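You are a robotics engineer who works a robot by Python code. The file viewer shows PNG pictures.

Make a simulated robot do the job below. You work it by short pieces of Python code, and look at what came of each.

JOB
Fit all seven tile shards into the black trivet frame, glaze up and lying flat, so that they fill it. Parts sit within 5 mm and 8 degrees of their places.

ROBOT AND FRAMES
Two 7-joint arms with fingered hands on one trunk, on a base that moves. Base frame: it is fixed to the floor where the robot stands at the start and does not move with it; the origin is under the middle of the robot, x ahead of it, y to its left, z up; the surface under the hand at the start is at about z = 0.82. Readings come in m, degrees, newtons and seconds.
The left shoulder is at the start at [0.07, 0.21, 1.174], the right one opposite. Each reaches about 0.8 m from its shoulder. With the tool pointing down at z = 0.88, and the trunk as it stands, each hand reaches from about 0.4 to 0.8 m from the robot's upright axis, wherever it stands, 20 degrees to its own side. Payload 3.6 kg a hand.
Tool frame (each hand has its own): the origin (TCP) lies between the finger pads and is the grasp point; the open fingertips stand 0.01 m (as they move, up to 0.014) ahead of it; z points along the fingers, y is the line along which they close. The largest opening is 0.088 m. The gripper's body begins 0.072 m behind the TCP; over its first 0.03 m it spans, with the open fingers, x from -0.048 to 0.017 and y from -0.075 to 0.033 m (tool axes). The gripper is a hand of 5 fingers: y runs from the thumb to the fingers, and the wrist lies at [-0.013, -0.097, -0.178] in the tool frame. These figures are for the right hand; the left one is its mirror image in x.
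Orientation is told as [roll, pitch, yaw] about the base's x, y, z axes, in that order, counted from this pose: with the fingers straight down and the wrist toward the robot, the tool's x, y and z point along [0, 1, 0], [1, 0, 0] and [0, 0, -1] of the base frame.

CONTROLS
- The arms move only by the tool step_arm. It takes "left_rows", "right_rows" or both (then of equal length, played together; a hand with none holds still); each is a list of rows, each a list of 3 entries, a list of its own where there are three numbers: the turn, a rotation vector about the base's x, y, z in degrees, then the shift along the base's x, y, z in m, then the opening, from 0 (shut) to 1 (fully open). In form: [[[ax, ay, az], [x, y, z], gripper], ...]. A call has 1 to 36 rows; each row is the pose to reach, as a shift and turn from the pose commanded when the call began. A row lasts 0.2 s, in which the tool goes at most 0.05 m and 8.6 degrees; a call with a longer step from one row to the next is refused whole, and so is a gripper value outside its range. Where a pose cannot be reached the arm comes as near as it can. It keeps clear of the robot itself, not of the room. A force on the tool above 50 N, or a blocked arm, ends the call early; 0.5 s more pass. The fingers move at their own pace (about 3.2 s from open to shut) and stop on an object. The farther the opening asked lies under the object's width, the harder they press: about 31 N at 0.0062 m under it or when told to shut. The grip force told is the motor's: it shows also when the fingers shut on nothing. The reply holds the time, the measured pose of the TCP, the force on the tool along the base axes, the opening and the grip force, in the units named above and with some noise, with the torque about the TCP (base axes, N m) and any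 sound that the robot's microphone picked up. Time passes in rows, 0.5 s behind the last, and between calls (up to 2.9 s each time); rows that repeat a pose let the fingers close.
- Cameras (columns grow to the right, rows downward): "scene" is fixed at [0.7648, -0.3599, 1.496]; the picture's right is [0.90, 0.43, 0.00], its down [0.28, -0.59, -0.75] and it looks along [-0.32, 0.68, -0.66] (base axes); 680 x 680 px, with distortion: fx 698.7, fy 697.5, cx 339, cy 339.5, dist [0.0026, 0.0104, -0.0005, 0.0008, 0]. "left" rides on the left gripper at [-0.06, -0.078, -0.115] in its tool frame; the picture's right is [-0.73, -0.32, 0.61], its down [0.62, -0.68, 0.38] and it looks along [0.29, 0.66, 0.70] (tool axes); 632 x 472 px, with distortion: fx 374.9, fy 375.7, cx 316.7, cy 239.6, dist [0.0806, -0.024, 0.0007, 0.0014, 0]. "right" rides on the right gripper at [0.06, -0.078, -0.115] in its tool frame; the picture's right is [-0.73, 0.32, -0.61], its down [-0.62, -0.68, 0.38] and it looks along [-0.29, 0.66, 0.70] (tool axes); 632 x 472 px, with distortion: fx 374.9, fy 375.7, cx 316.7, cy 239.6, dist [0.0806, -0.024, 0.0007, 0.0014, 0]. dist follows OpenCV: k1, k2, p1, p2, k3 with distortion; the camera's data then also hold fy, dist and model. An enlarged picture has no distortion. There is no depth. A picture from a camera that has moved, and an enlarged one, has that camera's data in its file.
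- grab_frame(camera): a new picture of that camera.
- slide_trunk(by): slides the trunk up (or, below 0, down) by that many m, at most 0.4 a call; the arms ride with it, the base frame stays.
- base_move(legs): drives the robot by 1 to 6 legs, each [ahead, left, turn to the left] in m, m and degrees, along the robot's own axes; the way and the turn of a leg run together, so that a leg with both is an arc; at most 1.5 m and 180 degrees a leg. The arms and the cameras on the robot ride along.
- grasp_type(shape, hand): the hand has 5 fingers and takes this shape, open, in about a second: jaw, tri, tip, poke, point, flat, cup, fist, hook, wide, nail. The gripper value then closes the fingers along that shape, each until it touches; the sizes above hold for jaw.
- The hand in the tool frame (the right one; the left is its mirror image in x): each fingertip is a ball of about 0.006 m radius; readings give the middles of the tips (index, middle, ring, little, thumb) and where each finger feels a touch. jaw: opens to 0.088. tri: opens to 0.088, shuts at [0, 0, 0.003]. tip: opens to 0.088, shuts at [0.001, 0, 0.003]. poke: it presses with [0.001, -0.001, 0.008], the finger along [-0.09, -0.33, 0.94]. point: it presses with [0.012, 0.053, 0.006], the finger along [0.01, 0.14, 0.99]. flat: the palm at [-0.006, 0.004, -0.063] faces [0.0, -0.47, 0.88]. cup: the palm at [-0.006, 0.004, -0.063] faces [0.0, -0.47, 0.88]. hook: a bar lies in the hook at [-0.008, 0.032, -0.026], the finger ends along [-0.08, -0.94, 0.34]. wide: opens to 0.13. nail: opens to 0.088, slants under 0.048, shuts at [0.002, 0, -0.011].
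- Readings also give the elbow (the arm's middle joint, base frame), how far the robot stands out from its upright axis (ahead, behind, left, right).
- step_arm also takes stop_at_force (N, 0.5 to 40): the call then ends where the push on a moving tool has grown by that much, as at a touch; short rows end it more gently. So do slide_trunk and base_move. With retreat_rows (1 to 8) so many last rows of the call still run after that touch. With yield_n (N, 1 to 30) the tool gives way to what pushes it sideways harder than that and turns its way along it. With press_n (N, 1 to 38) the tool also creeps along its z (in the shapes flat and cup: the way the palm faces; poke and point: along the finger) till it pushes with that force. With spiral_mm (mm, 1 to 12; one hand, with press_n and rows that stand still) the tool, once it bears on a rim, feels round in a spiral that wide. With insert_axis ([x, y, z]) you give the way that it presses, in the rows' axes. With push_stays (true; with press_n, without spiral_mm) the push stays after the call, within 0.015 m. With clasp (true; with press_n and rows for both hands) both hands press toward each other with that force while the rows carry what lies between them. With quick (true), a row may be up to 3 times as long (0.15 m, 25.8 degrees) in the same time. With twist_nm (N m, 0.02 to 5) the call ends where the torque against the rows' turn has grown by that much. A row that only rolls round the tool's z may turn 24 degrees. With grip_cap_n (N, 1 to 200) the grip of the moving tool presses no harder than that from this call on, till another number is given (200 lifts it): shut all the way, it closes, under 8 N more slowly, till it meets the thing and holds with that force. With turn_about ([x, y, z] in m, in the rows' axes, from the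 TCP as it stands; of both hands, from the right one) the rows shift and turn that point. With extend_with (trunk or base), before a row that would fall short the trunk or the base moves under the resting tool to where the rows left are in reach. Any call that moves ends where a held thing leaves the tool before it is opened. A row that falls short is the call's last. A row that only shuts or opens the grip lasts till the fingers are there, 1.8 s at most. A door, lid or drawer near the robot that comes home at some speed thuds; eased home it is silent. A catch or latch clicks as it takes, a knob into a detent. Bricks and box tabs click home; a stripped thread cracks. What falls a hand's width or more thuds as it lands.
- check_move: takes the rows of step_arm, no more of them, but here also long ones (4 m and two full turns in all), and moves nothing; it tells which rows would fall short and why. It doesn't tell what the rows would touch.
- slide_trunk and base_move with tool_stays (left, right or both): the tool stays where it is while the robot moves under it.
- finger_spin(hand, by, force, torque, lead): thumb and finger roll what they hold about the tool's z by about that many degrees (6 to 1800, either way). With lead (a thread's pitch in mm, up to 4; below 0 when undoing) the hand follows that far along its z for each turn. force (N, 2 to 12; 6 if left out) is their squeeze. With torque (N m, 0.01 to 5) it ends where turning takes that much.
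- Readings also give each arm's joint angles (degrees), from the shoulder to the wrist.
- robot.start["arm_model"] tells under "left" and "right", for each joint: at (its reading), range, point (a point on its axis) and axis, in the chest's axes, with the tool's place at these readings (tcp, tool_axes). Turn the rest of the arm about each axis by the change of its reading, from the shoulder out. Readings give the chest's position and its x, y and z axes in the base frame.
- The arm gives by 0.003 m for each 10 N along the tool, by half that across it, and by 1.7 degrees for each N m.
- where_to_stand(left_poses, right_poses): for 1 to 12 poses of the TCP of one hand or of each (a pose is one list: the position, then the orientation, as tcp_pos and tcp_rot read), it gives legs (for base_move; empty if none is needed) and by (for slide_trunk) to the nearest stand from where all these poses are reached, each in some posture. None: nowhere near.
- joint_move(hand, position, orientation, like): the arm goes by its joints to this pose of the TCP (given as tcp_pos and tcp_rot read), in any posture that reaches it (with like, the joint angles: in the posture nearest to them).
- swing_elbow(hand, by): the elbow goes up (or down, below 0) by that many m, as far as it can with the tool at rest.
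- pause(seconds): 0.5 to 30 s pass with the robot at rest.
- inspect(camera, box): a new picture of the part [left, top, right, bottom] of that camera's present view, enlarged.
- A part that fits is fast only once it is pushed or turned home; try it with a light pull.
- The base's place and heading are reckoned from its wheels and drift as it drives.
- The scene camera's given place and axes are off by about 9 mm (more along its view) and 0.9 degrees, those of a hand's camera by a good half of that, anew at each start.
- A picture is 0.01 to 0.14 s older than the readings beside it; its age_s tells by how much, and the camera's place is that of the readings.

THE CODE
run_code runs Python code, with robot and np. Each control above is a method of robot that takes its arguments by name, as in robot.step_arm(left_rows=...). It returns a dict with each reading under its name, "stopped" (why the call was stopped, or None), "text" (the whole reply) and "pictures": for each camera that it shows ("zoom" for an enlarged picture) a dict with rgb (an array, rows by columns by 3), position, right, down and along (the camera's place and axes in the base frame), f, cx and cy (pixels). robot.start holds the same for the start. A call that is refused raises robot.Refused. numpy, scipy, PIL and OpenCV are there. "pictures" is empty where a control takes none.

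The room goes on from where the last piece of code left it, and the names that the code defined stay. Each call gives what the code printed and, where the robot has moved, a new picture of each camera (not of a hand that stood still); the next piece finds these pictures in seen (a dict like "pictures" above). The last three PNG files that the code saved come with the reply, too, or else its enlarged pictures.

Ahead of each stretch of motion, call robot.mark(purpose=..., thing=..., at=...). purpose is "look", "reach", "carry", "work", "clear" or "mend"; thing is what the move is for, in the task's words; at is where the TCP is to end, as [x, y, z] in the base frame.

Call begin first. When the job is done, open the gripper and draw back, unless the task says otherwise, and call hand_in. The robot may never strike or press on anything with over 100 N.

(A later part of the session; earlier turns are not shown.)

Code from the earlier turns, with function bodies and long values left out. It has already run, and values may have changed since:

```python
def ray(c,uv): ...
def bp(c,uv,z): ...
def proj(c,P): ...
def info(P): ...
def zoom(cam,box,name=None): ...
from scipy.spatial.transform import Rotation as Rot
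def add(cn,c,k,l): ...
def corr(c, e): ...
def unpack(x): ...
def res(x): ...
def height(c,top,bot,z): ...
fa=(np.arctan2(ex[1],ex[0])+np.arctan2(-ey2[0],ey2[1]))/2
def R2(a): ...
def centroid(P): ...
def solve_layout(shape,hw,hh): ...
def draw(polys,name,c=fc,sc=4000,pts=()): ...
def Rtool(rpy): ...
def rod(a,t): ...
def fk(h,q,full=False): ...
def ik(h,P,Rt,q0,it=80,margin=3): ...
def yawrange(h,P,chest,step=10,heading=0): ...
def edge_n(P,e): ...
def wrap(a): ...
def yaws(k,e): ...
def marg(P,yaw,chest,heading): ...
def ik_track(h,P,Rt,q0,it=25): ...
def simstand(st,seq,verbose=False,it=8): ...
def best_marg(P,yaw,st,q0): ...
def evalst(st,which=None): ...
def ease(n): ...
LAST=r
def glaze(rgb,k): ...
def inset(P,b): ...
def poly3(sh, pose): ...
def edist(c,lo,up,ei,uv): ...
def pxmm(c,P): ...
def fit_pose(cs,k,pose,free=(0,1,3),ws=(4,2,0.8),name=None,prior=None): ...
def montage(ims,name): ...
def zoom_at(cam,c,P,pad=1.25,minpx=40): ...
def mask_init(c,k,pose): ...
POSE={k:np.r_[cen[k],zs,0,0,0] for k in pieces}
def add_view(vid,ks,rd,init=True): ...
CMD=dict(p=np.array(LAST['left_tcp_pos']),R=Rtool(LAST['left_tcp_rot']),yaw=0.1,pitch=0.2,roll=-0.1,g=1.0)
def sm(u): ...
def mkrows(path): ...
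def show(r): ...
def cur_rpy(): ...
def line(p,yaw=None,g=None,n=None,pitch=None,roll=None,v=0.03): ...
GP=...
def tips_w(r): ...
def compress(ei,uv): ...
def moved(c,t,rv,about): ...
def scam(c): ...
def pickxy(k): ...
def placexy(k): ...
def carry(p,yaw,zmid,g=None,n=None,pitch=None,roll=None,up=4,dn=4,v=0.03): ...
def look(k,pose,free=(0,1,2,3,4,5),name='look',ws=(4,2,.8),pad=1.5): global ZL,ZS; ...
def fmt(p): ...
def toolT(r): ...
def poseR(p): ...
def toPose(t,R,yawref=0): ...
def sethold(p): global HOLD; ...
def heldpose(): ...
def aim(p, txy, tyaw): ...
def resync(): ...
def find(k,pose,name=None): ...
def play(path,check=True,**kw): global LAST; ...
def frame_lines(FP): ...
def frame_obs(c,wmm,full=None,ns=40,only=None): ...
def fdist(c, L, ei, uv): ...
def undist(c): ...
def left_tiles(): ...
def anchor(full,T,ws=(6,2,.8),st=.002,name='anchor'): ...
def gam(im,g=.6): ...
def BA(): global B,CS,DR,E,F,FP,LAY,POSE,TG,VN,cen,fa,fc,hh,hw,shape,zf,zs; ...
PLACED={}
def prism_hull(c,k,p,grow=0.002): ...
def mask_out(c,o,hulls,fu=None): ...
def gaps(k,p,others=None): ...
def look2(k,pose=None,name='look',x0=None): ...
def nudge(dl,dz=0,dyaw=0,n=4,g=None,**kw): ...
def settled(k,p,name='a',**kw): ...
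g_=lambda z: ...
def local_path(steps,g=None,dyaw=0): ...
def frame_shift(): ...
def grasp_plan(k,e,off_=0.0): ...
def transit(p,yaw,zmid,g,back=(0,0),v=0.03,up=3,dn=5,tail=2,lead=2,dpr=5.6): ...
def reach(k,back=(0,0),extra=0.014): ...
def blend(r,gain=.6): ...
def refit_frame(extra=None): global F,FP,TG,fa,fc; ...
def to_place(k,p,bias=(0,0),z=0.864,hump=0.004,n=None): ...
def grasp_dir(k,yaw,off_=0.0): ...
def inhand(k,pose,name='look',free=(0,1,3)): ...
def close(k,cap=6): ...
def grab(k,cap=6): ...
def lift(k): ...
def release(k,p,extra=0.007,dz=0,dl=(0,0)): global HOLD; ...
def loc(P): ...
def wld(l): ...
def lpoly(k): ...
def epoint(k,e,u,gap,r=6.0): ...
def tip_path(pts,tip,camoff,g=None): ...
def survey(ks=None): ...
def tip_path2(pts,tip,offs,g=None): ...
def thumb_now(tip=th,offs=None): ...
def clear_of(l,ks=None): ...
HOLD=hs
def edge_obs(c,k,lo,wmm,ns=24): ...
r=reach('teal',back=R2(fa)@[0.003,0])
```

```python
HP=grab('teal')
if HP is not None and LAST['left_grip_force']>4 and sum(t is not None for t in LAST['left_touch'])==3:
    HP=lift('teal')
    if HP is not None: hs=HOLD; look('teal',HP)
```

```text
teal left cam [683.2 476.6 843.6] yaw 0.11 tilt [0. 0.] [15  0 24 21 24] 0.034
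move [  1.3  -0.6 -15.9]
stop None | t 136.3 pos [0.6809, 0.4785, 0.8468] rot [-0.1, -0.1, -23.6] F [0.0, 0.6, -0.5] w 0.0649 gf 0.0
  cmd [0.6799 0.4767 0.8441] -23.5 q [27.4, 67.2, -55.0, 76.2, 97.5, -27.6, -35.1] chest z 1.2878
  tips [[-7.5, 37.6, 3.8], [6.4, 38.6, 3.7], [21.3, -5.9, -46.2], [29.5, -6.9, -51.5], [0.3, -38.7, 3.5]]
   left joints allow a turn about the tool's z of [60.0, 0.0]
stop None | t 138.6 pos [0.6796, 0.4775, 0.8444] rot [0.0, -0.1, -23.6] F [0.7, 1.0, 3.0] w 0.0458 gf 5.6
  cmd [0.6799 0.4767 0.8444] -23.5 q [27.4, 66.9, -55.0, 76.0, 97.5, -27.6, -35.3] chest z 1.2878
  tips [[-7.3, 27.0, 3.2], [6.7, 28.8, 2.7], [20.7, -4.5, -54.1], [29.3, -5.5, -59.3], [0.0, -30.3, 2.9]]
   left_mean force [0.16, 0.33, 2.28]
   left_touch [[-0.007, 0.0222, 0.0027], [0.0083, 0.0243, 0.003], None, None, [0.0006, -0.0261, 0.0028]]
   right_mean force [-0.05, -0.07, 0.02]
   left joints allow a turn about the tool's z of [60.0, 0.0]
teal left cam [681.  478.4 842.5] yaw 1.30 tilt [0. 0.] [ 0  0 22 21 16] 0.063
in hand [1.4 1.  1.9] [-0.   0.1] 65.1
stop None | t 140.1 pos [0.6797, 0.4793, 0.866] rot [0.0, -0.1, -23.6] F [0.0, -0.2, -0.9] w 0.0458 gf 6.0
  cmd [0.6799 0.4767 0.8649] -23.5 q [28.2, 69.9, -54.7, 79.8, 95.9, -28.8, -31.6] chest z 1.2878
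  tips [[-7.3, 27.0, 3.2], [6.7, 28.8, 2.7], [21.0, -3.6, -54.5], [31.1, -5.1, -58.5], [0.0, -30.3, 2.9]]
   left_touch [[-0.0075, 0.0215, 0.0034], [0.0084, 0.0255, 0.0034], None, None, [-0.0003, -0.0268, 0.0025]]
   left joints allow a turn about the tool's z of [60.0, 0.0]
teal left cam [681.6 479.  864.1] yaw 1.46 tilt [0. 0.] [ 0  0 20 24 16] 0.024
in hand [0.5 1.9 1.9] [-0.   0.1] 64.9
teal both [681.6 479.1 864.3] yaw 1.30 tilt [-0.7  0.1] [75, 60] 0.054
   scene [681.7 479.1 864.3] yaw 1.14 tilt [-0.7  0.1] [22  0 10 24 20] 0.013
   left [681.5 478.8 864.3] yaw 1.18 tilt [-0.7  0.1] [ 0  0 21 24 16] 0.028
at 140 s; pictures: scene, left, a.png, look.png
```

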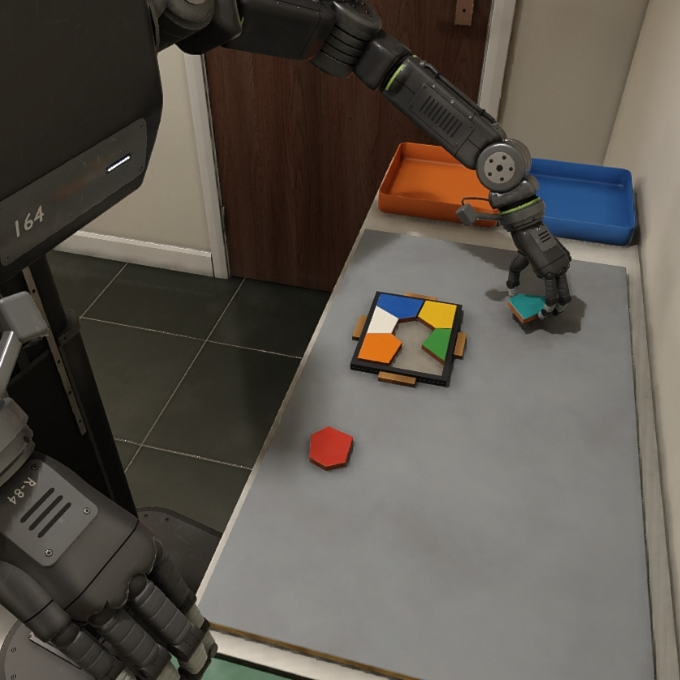

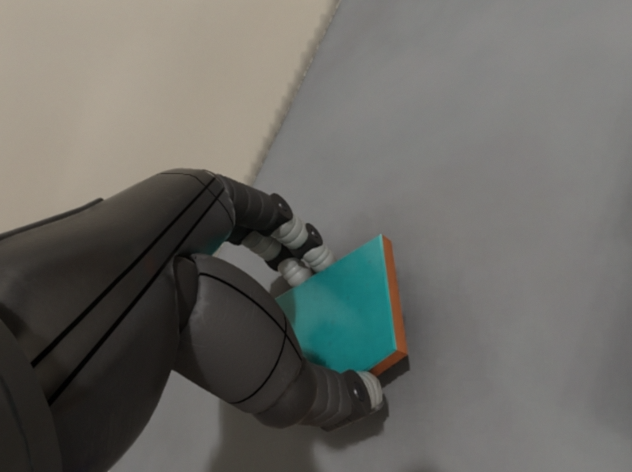

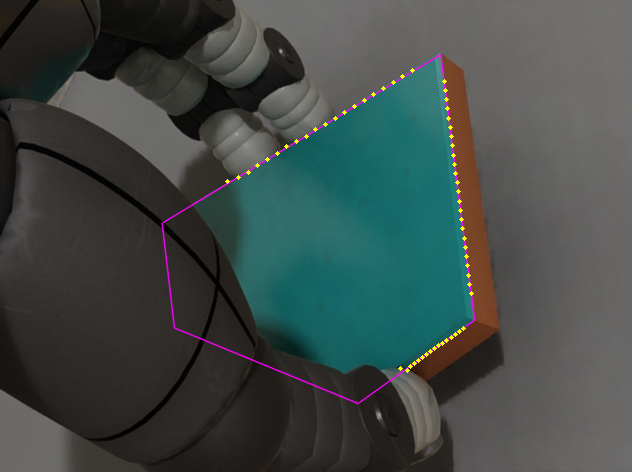

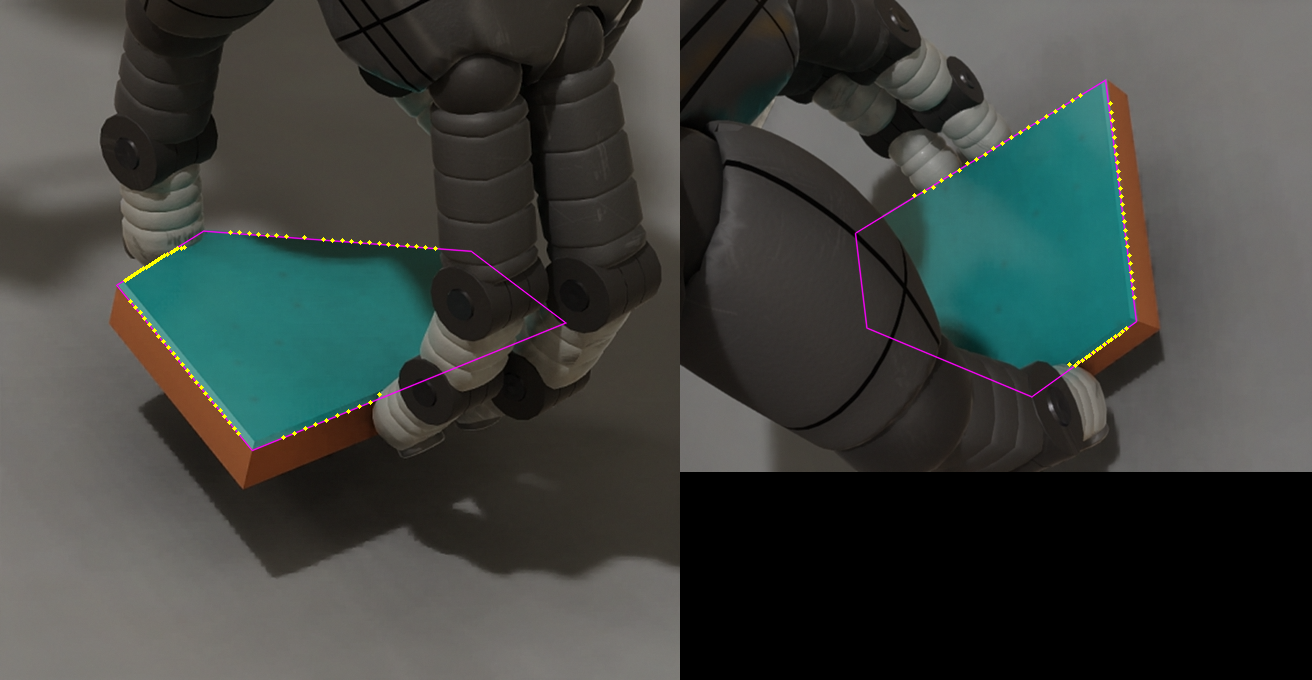

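```python
HP=to_place('teal',HP,bias=(-1.3,-0.5),z=0.8635,hump=0.007)
```

```text
stop None | t 143.0 pos [0.5661, 0.3141, 0.8662] rot [0.1, 0.1, -68.3] F [0.0, -0.4, -0.5] w 0.0458 gf 6.9
  cmd [0.5674 0.3114 0.8635] -68.5 q [21.2, 72.0, -57.0, 107.3, 93.4, -36.1, -54.2] chest z 1.2878
  tips [[-7.3, 27.0, 3.2], [6.7, 28.8, 2.7], [21.0, -3.6, -54.5], [31.1, -5.1, -58.5], [0.0, -30.3, 2.9]]
   left_touch [[-0.0069, 0.0219, 0.0024], [0.0075, 0.0259, 0.0031], None, None, [-0.0001, -0.0276, 0.0026]]
   left joints allow a turn about the tool's z of [180.0, -10.0]
teal [567.3 311.1 863.1] yaw -43.58 tilt [-0.3  0.8] cam off [-0.3  0.8  0.6] [ 0.08 -0.   -0.06] [(57, 0.03), (62, 0.02), (20, 0.02), (172, 0.08)]
  target [569.8 310.5] -43.54 gaps [('+x', [3.1, 3.1]), ('-y', [1.7, 1.7]), ('orange', [-0.2, -0.2]), ('green', [2.9, 3.0])]
in hand [0.  4.  3.7] [ 0.9 -0.1] 65.3
at 143 s; pictures: scene, left, look.png
```

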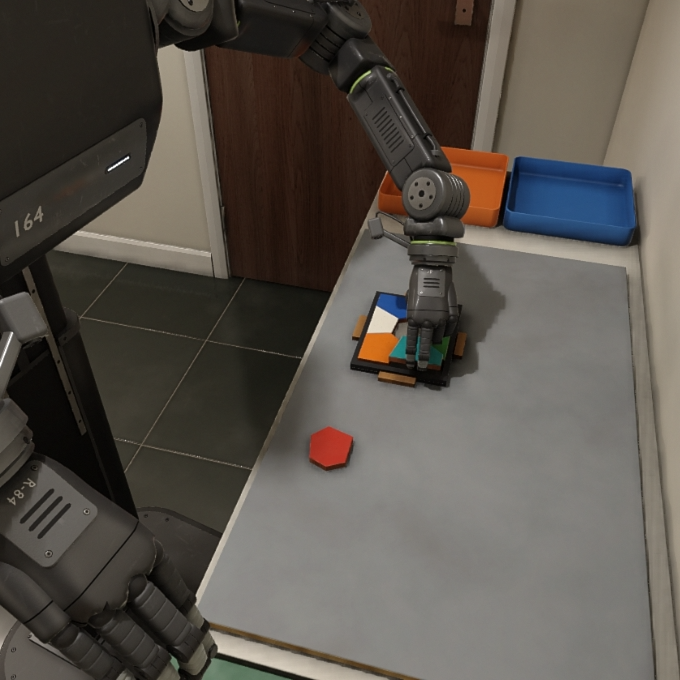

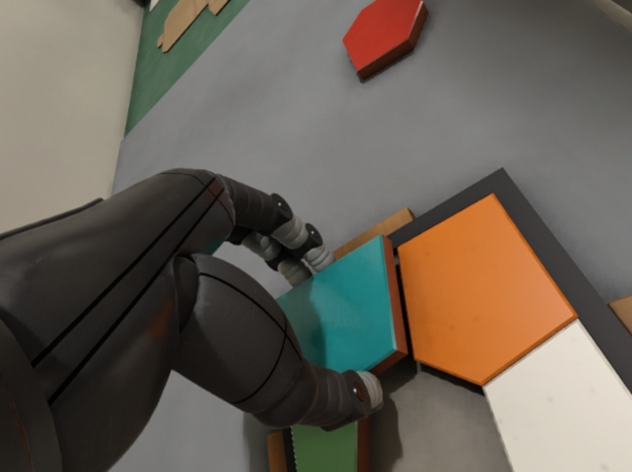

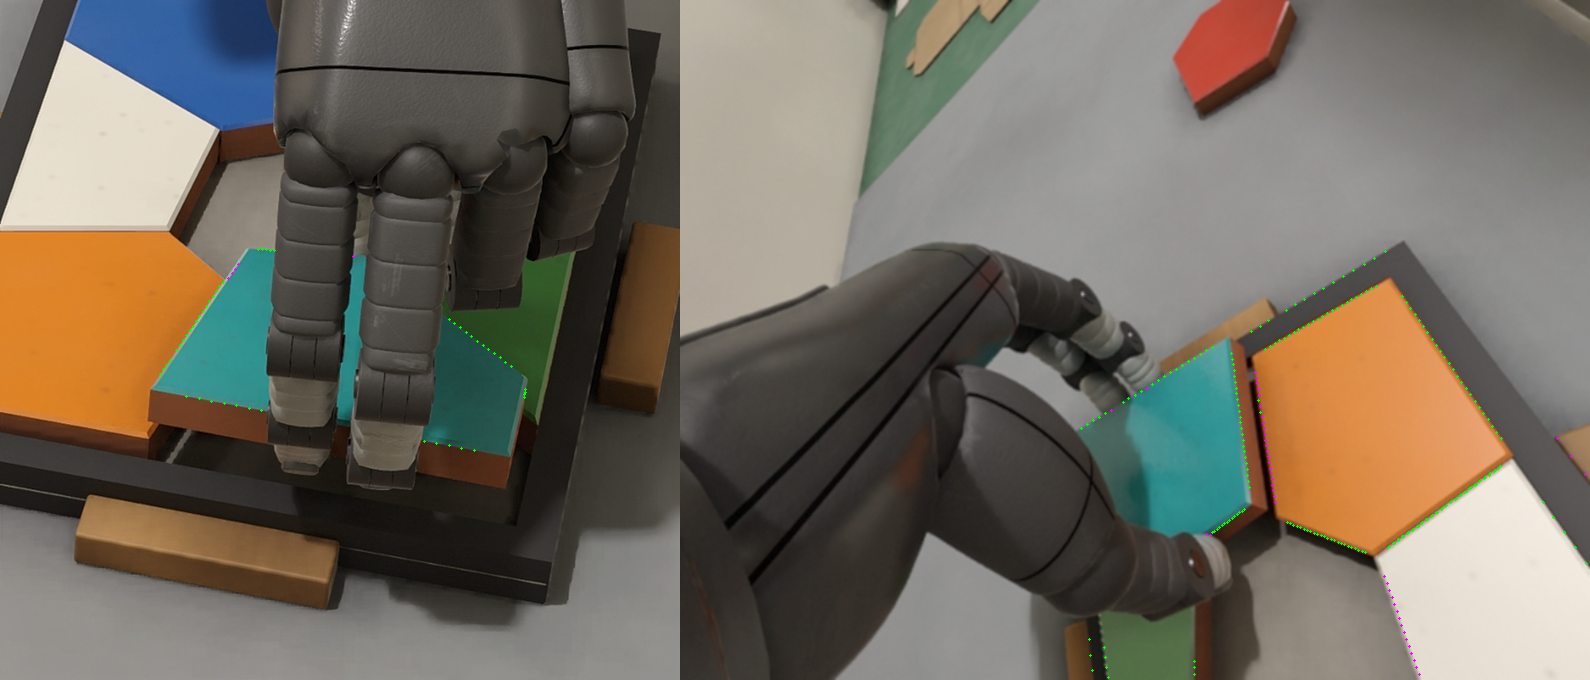

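```python
r=nudge([1.4,0],dz=-2.5,n=3)
HP=look2('teal')
```

```text
stop None | t 143.8 pos [0.5681, 0.3137, 0.8635] rot [0.1, 0.1, -68.2] F [0.0, 0.7, -1.5] w 0.0458 gf 5.6
  cmd [0.5688 0.3117 0.861 ] -68.5 q [21.3, 71.5, -57.0, 106.6, 93.7, -36.3, -54.6] chest z 1.2878
  tips [[-7.3, 27.0, 3.2], [6.7, 28.8, 2.7], [21.0, -3.6, -54.5], [31.1, -5.1, -58.5], [0.0, -30.3, 2.9]]
   left_touch [[-0.007, 0.0225, 0.003], [0.0081, 0.0245, 0.0029], None, None, [-0.0004, -0.0264, 0.0028]]
   left joints allow a turn about the tool's z of [180.0, -10.0]
teal [569.1 311.3 861.3] yaw -43.50 tilt [-0.4  0.8] cam off [0.3 0.1 0. ] [ 0.12 -0.03 -0.11] [(55, 0.03), (62, 0.03), (16, 0.01), (172, 0.08)]
  target [569.8 310.5] -43.54 gaps [('+x', [1.3, 1.3]), ('-y', [1.5, 1.5]), ('orange', [1.7, 1.6]), ('green', [2.1, 2.0])]
in hand [-0.3  2.7  2.2] [ 1.  -0.2] 65.3
at 144 s; pictures: scene, look.png
```

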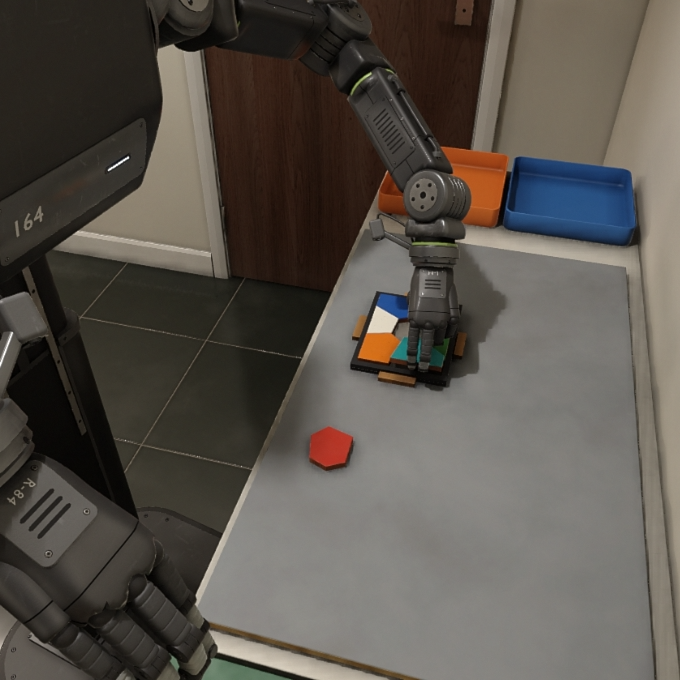

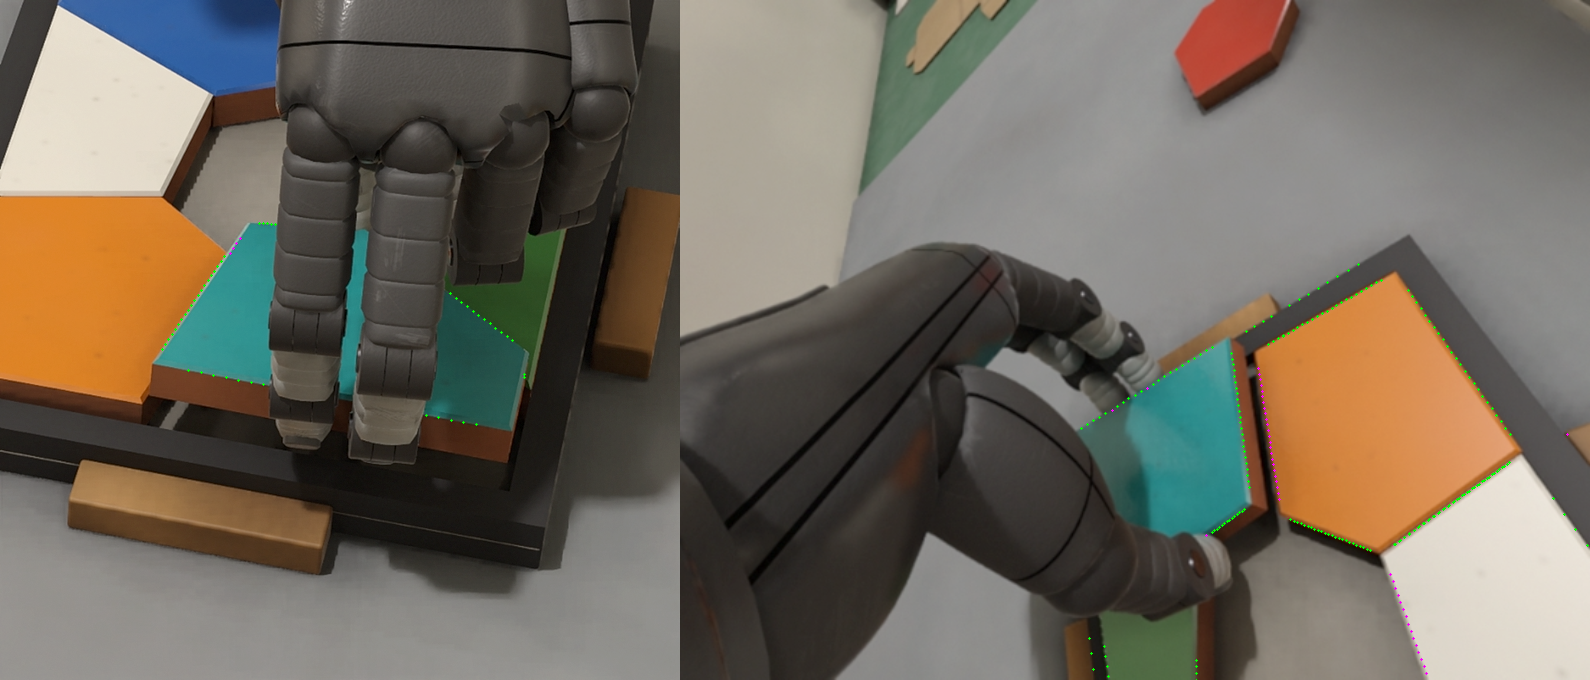

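```python
r=nudge([0,0],dz=-4.5,n=3)
HP=look2('teal',name='a'); gp=dict(gaps('teal',HP))
if min(gp['+x']+gp['-y'])>0.6 and np.abs(np.degrees(HP[4:])).max()<3: PT,PT2=release('teal',HP,extra=0.007)
```

```text
stop None | t 144.8 pos [0.5685, 0.3117, 0.8598] rot [0.1, 0.1, -68.2] F [-0.7, -1.2, -1.0] w 0.0455 gf 6.1
  cmd [0.5688 0.3117 0.8565] -68.5 q [21.3, 70.9, -57.1, 105.9, 93.5, -36.2, -54.9] chest z 1.2878
  tips [[-6.9, 26.9, 3.6], [8.8, 28.9, 2.8], [21.0, -3.6, -54.5], [30.5, -3.9, -58.8], [-1.0, -31.2, 2.1]]
   left_touch [[-0.0067, 0.0228, 0.0027], [0.0085, 0.025, 0.003], None, None, [-0.0015, -0.0258, 0.0019]]
   left joints allow a turn about the tool's z of [180.0, -10.0]
teal [570.2 310.4 857.7] yaw -42.38 tilt [0.4 0.2] cam off [ 0.5 -0.6  0. ] [ 0.06 -0.02 -0.13] [(54, 0.03), (60, 0.02), (20, 0.02), (170, 0.07)]
  target [569.8 310.5] -43.54 gaps [('+x', [0.3, -0.2]), ('-y', [1.2, -0.2]), ('orange', [3.4, 2.5]), ('green', [2.6, 1.6])]
in hand [0.9 1.1 2.1] [0.1 0.3] 64.2
at 145 s; pictures: scene, left, a.png
```

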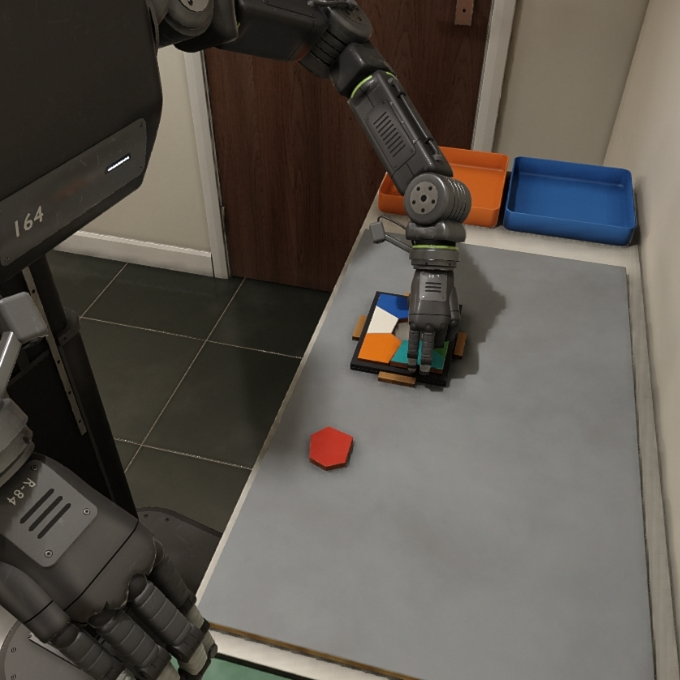

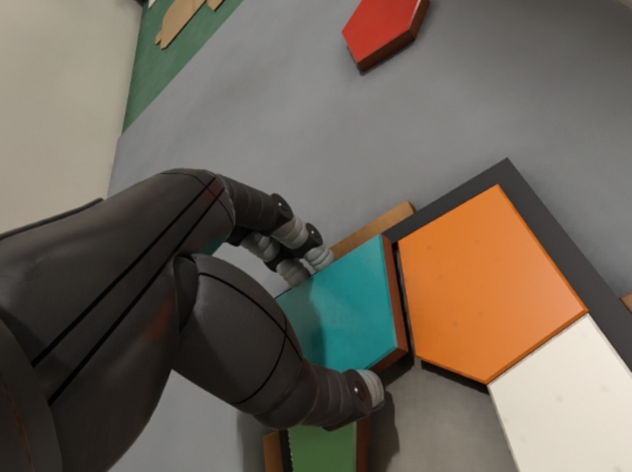

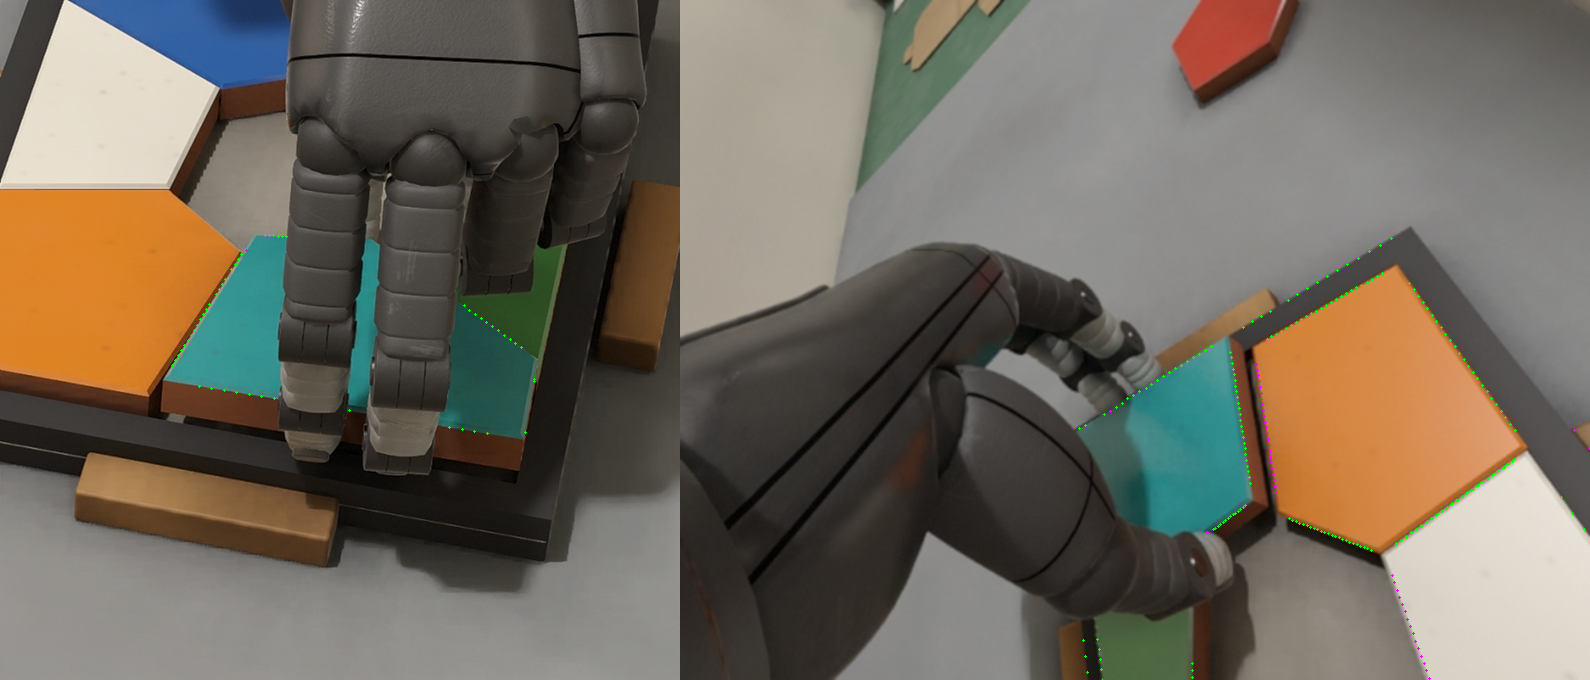

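```python
r=nudge([-1.6,1.3],dz=0,dyaw=-1.0,n=3)
HP=look2('teal',name='a'); gp=dict(gaps('teal',HP))
if min(gp['+x']+gp['-y'])>0.7 and np.abs(np.degrees(HP[4:])).max()<3: PT,PT2=release('teal',HP,extra=0.007)
```

```text
stop None | t 145.4 pos [0.5674, 0.3142, 0.8583] rot [0.1, 0.1, -69.2] F [0.1, 0.1, 0.6] w 0.0453 gf 5.7
  cmd [0.567  0.3126 0.8565] -69.5 q [21.2, 70.8, -57.0, 105.4, 94.7, -36.9, -56.9] chest z 1.2878
  tips [[-6.9, 26.9, 3.6], [8.2, 29.3, 4.6], [21.0, -3.6, -54.5], [30.5, -3.9, -58.8], [-0.4, -31.1, 3.4]]
   left_touch [[-0.0076, 0.0231, 0.0035], [0.0079, 0.0249, 0.0045], None, None, [0.0001, -0.0261, 0.0021]]
   left joints allow a turn about the tool's z of [180.0, -10.0]
teal [569.3 311.8 856.3] yaw -43.87 tilt [-0.2  1.1] cam off [ 0.5 -0.1  0.6] [ 0.   -0.   -0.07] [(56, 0.02), (61, 0.02), (33, 0.03), (147, 0.05)]
  target [569.8 310.5] -43.54 gaps [('+x', [1.1, 1.2]), ('-y', [1.8, 2.2]), ('orange', [1.6, 1.8]), ('green', [1.4, 1.7])]
in hand [0.4 2.7 2.6] [1.2 0.2] 64.7
stop None | t 147.1 pos [0.5674, 0.3141, 0.8585] rot [0.1, 0.1, -69.3] F [0.2, -0.6, -1.1] w 0.0582 gf 0.0
  cmd [0.567  0.3126 0.8565] -69.5 q [21.2, 70.8, -56.9, 105.4, 94.7, -37.0, -57.0] chest z 1.2878
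  tips [[-8.3, 34.0, 3.2], [8.6, 33.9, 2.8], [21.2, -5.0, -47.5], [31.2, -7.1, -51.9], [0.9, -34.6, 2.9]]
   left_mean force [-0.11, 0.22, -0.23]
   right_mean force [-0.05, 0.19, -0.06]
   left joints allow a turn about the tool's z of [180.0, -10.0]
teal flat [569.6 312.4 849.8] yaw -42.90 tilt [0. 0.] [13  5 13 23  5] 0.019 off [0.2 1.9] 0.6 [('+x', [0.5, 0.2]), ('-y', [2.9, 2.2]), ('orange', [2.5, 2.0]), ('green', [0.9, 0.4])]
teal [569.6 312.4 849.9] yaw -42.91 tilt [0.1 0.2] cam off [ 0.5 -0.   0.6] [-0.01 -0.02 -0.09] [(62, 0.03), (71, 0.01), (25, 0.03), (144, 0.05)]
  target [569.8 310.5] -43.54 gaps [('+x', [0.5, 0.2]), ('-y', [2.9, 2.2]), ('orange', [2.5, 2.0]), ('green', [0.9, 0.4])]
in hand [1.  2.2 9.2] [0.2 0. ] 63.6
at 147 s; pictures: scene, left, a.png, look.png
```

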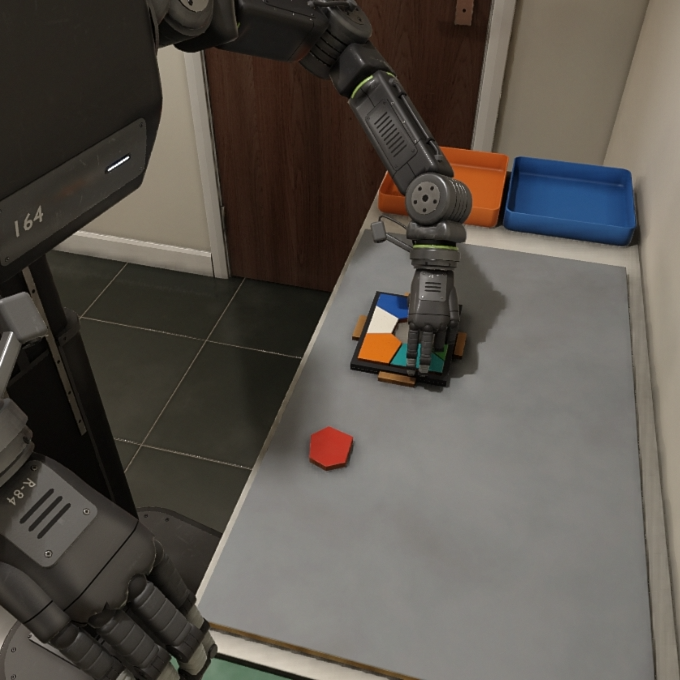

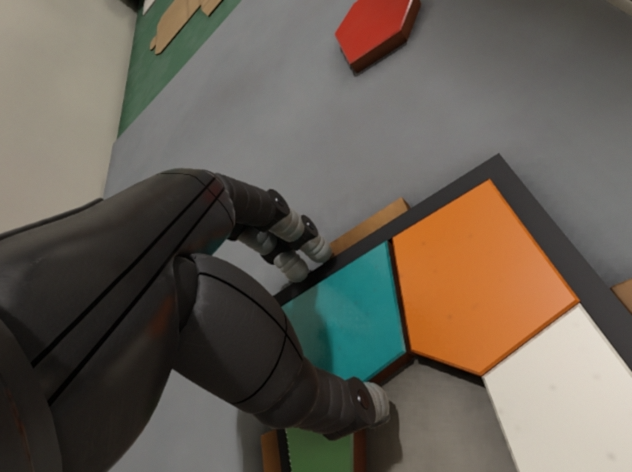

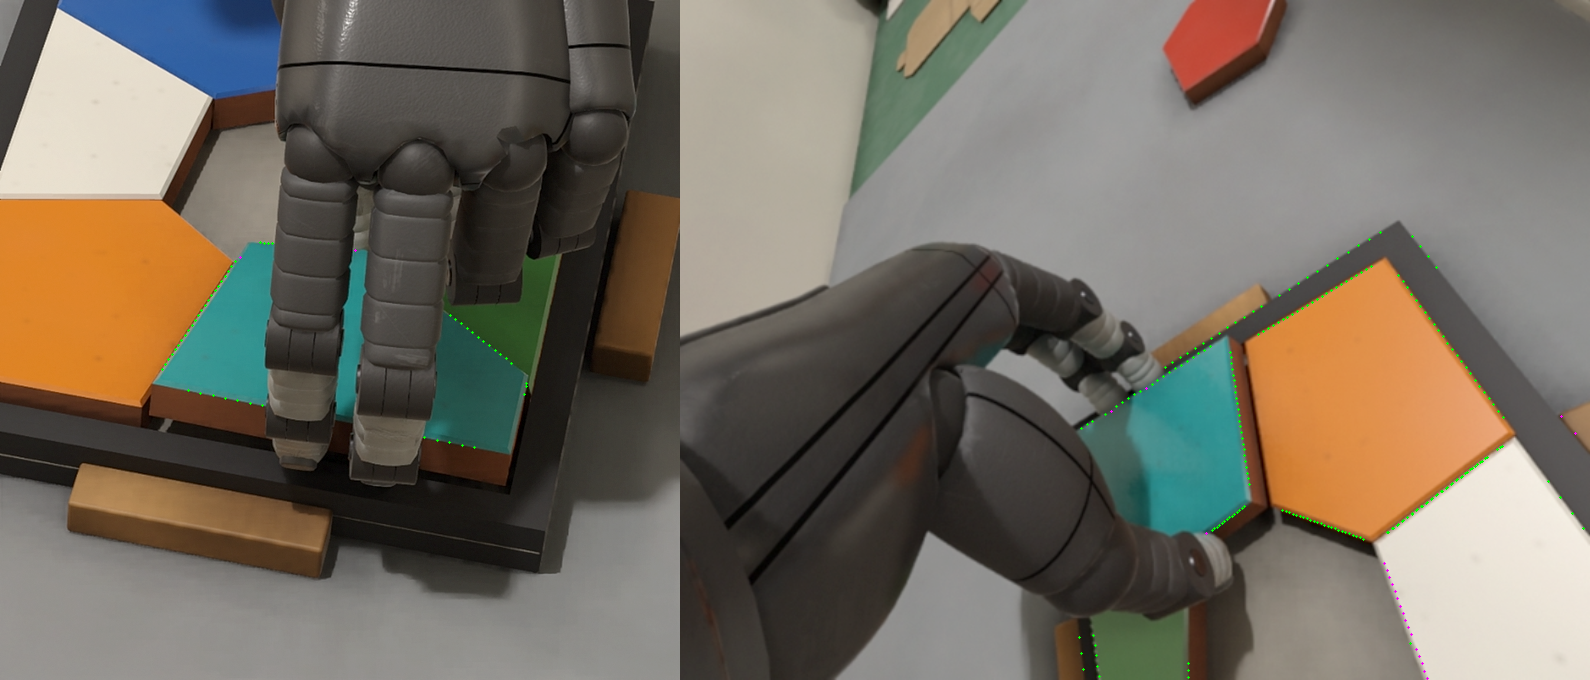

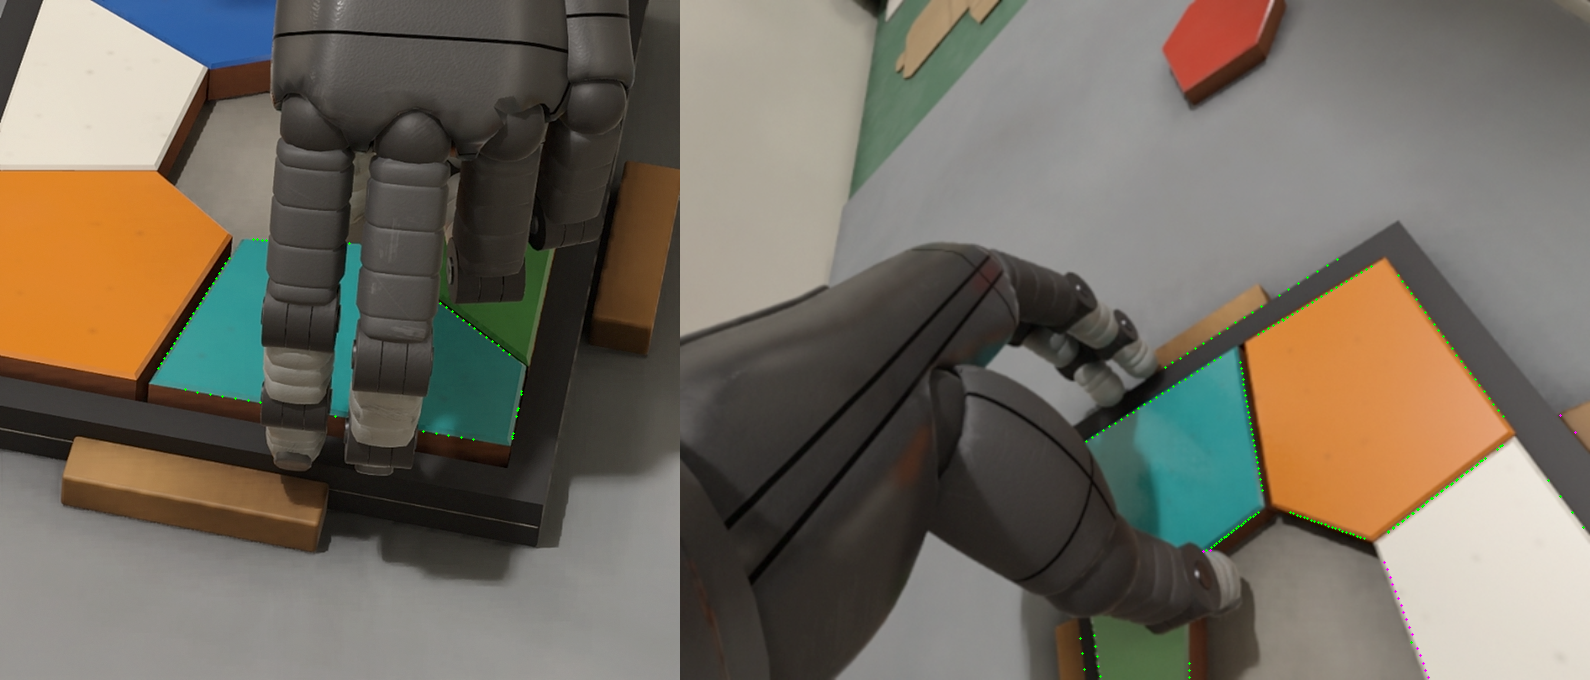

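```python
PLACED['teal']=PT
def tilted(rpy,deg):
    y=np.radians(rpy[2]); return (Rot.from_rotvec(np.radians(deg)*np.array([np.sin(y),-np.cos(y),0]))*Rot.from_euler('xyz',rpy,degrees=True)).as_euler('xyz',degrees=True)
th=np.array([0.0003,-0.0346,0.003]); offs_keep=np.array(LAST['left_tcp_pos'])+np.array([0.5,0,0.3])*1e-3-CMD['p']
l0,z0=thumb_now(th); a=cur_rpy(); b=tilted(a,10); c0=epoint('teal',4,0.5,0); print(l0,z0,c0)
pts=[(c0+[0.5,3.5],0.8535,tilted(a,5)),(c0+[0,2],0.8498,b)]+[(c0+[0.1*s,-s],0.8498,b) for s in(0,1.6,3,4.2,4.8,4.8)]
print([clear_of(p[0],['green','orange']) for p in pts[:1]+pts[-1:]])
path=tip_path2(pts,th,offs_keep)
robot.mark(purpose='work',thing='teal tile shard',at=path[-1][0].round(4).tolist())
r=play(path,stop_at_force=3.5)
PLACED['teal'][:2]+=R2(fa)@[0,-0.002]; refit_frame(); PLACED['teal']=settled('teal',PLACED['teal'],name='b')
```

```text
[ 15.1339 -16.0723] 0.8558 [  7.4863 -19.4533]
[{'green': 9.2, 'orange': 10.5}, {'green': 7.7, 'orange': 6.6}]
stop None | t 149.2 pos [0.5613, 0.3058, 0.8594] rot [0.2, -10.1, -69.4] F [-0.5, 0.5, -0.2] w 0.059 gf 0.1
  cmd [0.5612 0.3042 0.8565] -69.5 q [13.0, 71.3, -51.5, 103.0, 115.8, -32.6, -79.0] chest z 1.2878
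  tips [[-8.3, 34.0, 3.2], [8.6, 33.9, 2.8], [20.6, -5.3, -45.8], [31.2, -7.1, -51.9], [1.0, -36.0, 3.1]]
   left_touch [None, None, None, None, [0.001, -0.0298, 0.0041]]
   left joints allow a turn about the tool's z of [190.0, -20.0]
frame [538.  359.4] 11.5 moved [-0.    0.04] [ 0  0 24 73] 0.01
teal flat [570.6 310.1 849.8] yaw -43.45 tilt [0. 0.] [22 14 14 17  5] 0.037 off [ 0.7 -0.7] 0.1 [('+x', [0.0, -0.0]), ('-y', [0.1, -0.0]), ('orange', [3.2, 3.1]), ('green', [2.4, 2.4])]
at 149 s; pictures: scene, left, b.png
```

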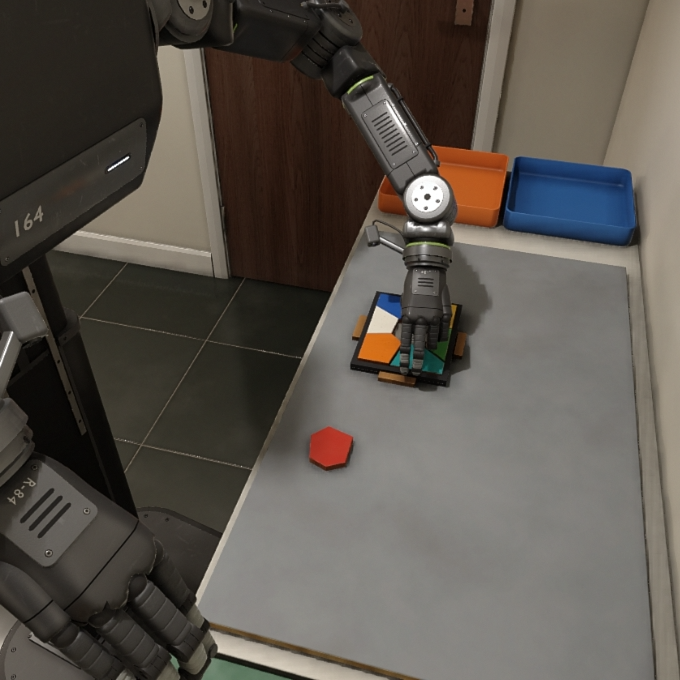

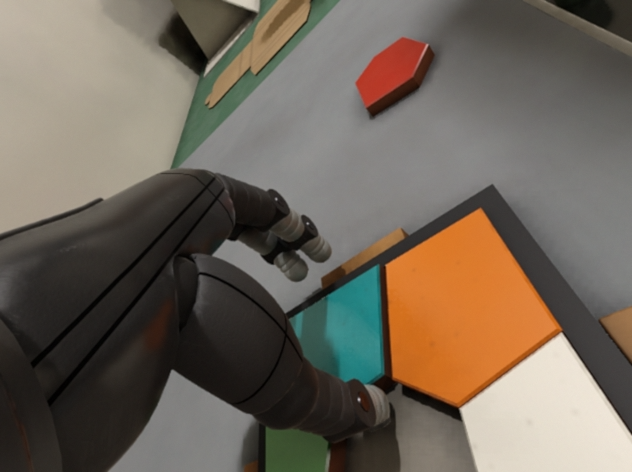

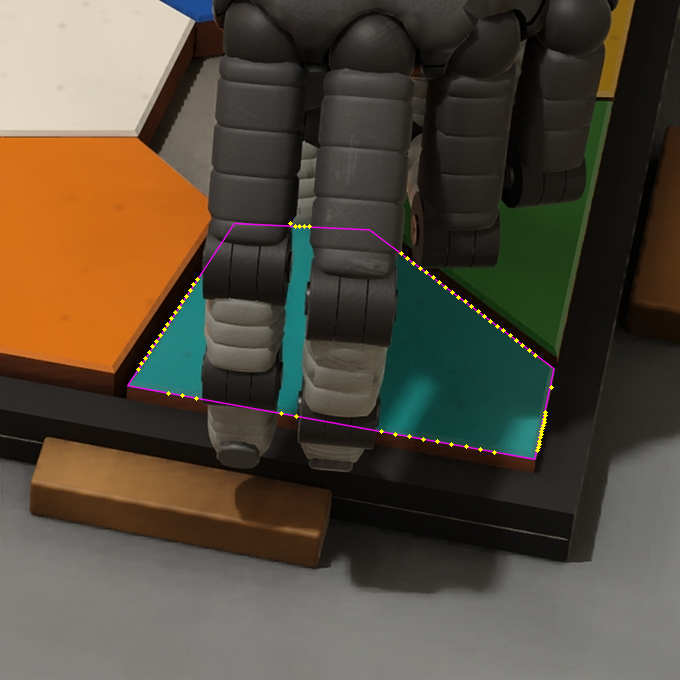

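```python
c0=epoint('orange',2,0.45,0)
L_=[(6,-16),(-3,-11),c0+[0.8,2.5]]; print(c0,[clear_of(l,['teal','orange','white']) for l in L_])
L_+=[c0+[-0.1*s,-s] for s in(0,1.6,3,4.1,4.7,4.7)]
path=tip_path2([(l,0.8498,b) for l in L_],th,offs_keep)
robot.mark(purpose='work',thing='orange tile shard',at=path[-1][0].round(4).tolist())
r=play(path,stop_at_force=3.5)
PLACED['orange'][:2]+=R2(fa)@[0,-0.002]; refit_frame(); PLACED['orange']=settled('orange',PLACED['orange'],name='b')
for y_ in(-96,18): grasp_dir('red',y_)
for y_ in(-96,18,-162):
    print(y_,robot.check_move(left_rows=mkrows(transit(np.r_[POSE['red'][:2],0.846],y_,0.885,0.7,up=4,tail=0)))['text'][:200])
```

```text
[-11.2438 -14.0027] [{'teal': 5.7, 'orange': 9.0, 'white': 23.2}, {'teal': 12.3, 'orange': 7.1, 'white': 13.7}, {'teal': 13.7, 'orange': 1.9, 'white': 6.4}]
stop None | t 151.6 pos [0.5415, 0.3088, 0.8593] rot [0.2, -10.1, -69.3] F [-0.3, 1.2, -0.2] w 0.0585 gf 0.1
  cmd [0.5408 0.3057 0.8565] -69.5 q [11.6, 74.8, -53.7, 106.0, 119.7, -29.1, -82.6] chest z 1.2874
  tips [[-8.3, 34.0, 3.2], [8.6, 33.9, 2.8], [20.6, -5.3, -45.8], [31.2, -7.1, -51.9], [1.0, -36.0, 3.1]]
   left_touch [None, None, None, None, [-0.0037, -0.0321, 0.0028]]
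   left joints allow a turn about the tool's z of [200.0, -20.0]
frame [538.  359.4] 11.49 moved [-0.    0.01] [ 0  0 28 73] 0.008
orange flat [514.4 307.1 849.8] yaw 111.16 tilt [0. 0.] [24 22  7  6 24] 0.012 off [-0.8 -0.7] -0.1 [('-y', [-0.1, -0.0]), ('-x', [-0.1, -0.1]), ('white', [2.5, 2.6]), ('teal', [2.6, 2.7])]
red [('index', 3, 33.3, 19.4, 4.8, -2.4), ('middle', 3, 33.9, 5.4, 18.8, -2.4), ('thumb', 0, -32.4, 18.9, 15.8, -2.2)] w 55.0
red [('index', 1, 28.6, 25.2, 15.4, -6.1), ('middle', 1, 30.1, 11.1, 29.5, -6.1), ('thumb', 4, -29.7, 21.4, 13.4, -6.7)] w 48.1
-96 every row is in reach
left fingertips at the last pose, as now bent (base frame): [[0.518, 0.093, 0.845], [0.534, 0.091, 0.845], [0.551, 0.13, 0.894], [0.561, 0.13, 0.9], [0.533, 0.162, 0.845]]
18 every row is in reach
left fingertips at the last pose, as now bent (base frame): [[0.564, 0.129, 0.845], [0.559, 0.144, 0.845], [0.517, 0.144, 0.894], [0.513, 0.153, 0.9], [0.495, 0.115, 0.845]]
-162 every row is in reach
left fingertips at the last pose, as now bent (base frame): [[0.495, 0.123, 0.845], [0.5, 0.108, 0.845], [0.542, 0.108, 0.894], [0.546, 0.099, 0.9], [0.564, 0.137, 0.845]]
at 152 s; pictures: scene, left, b.png
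```

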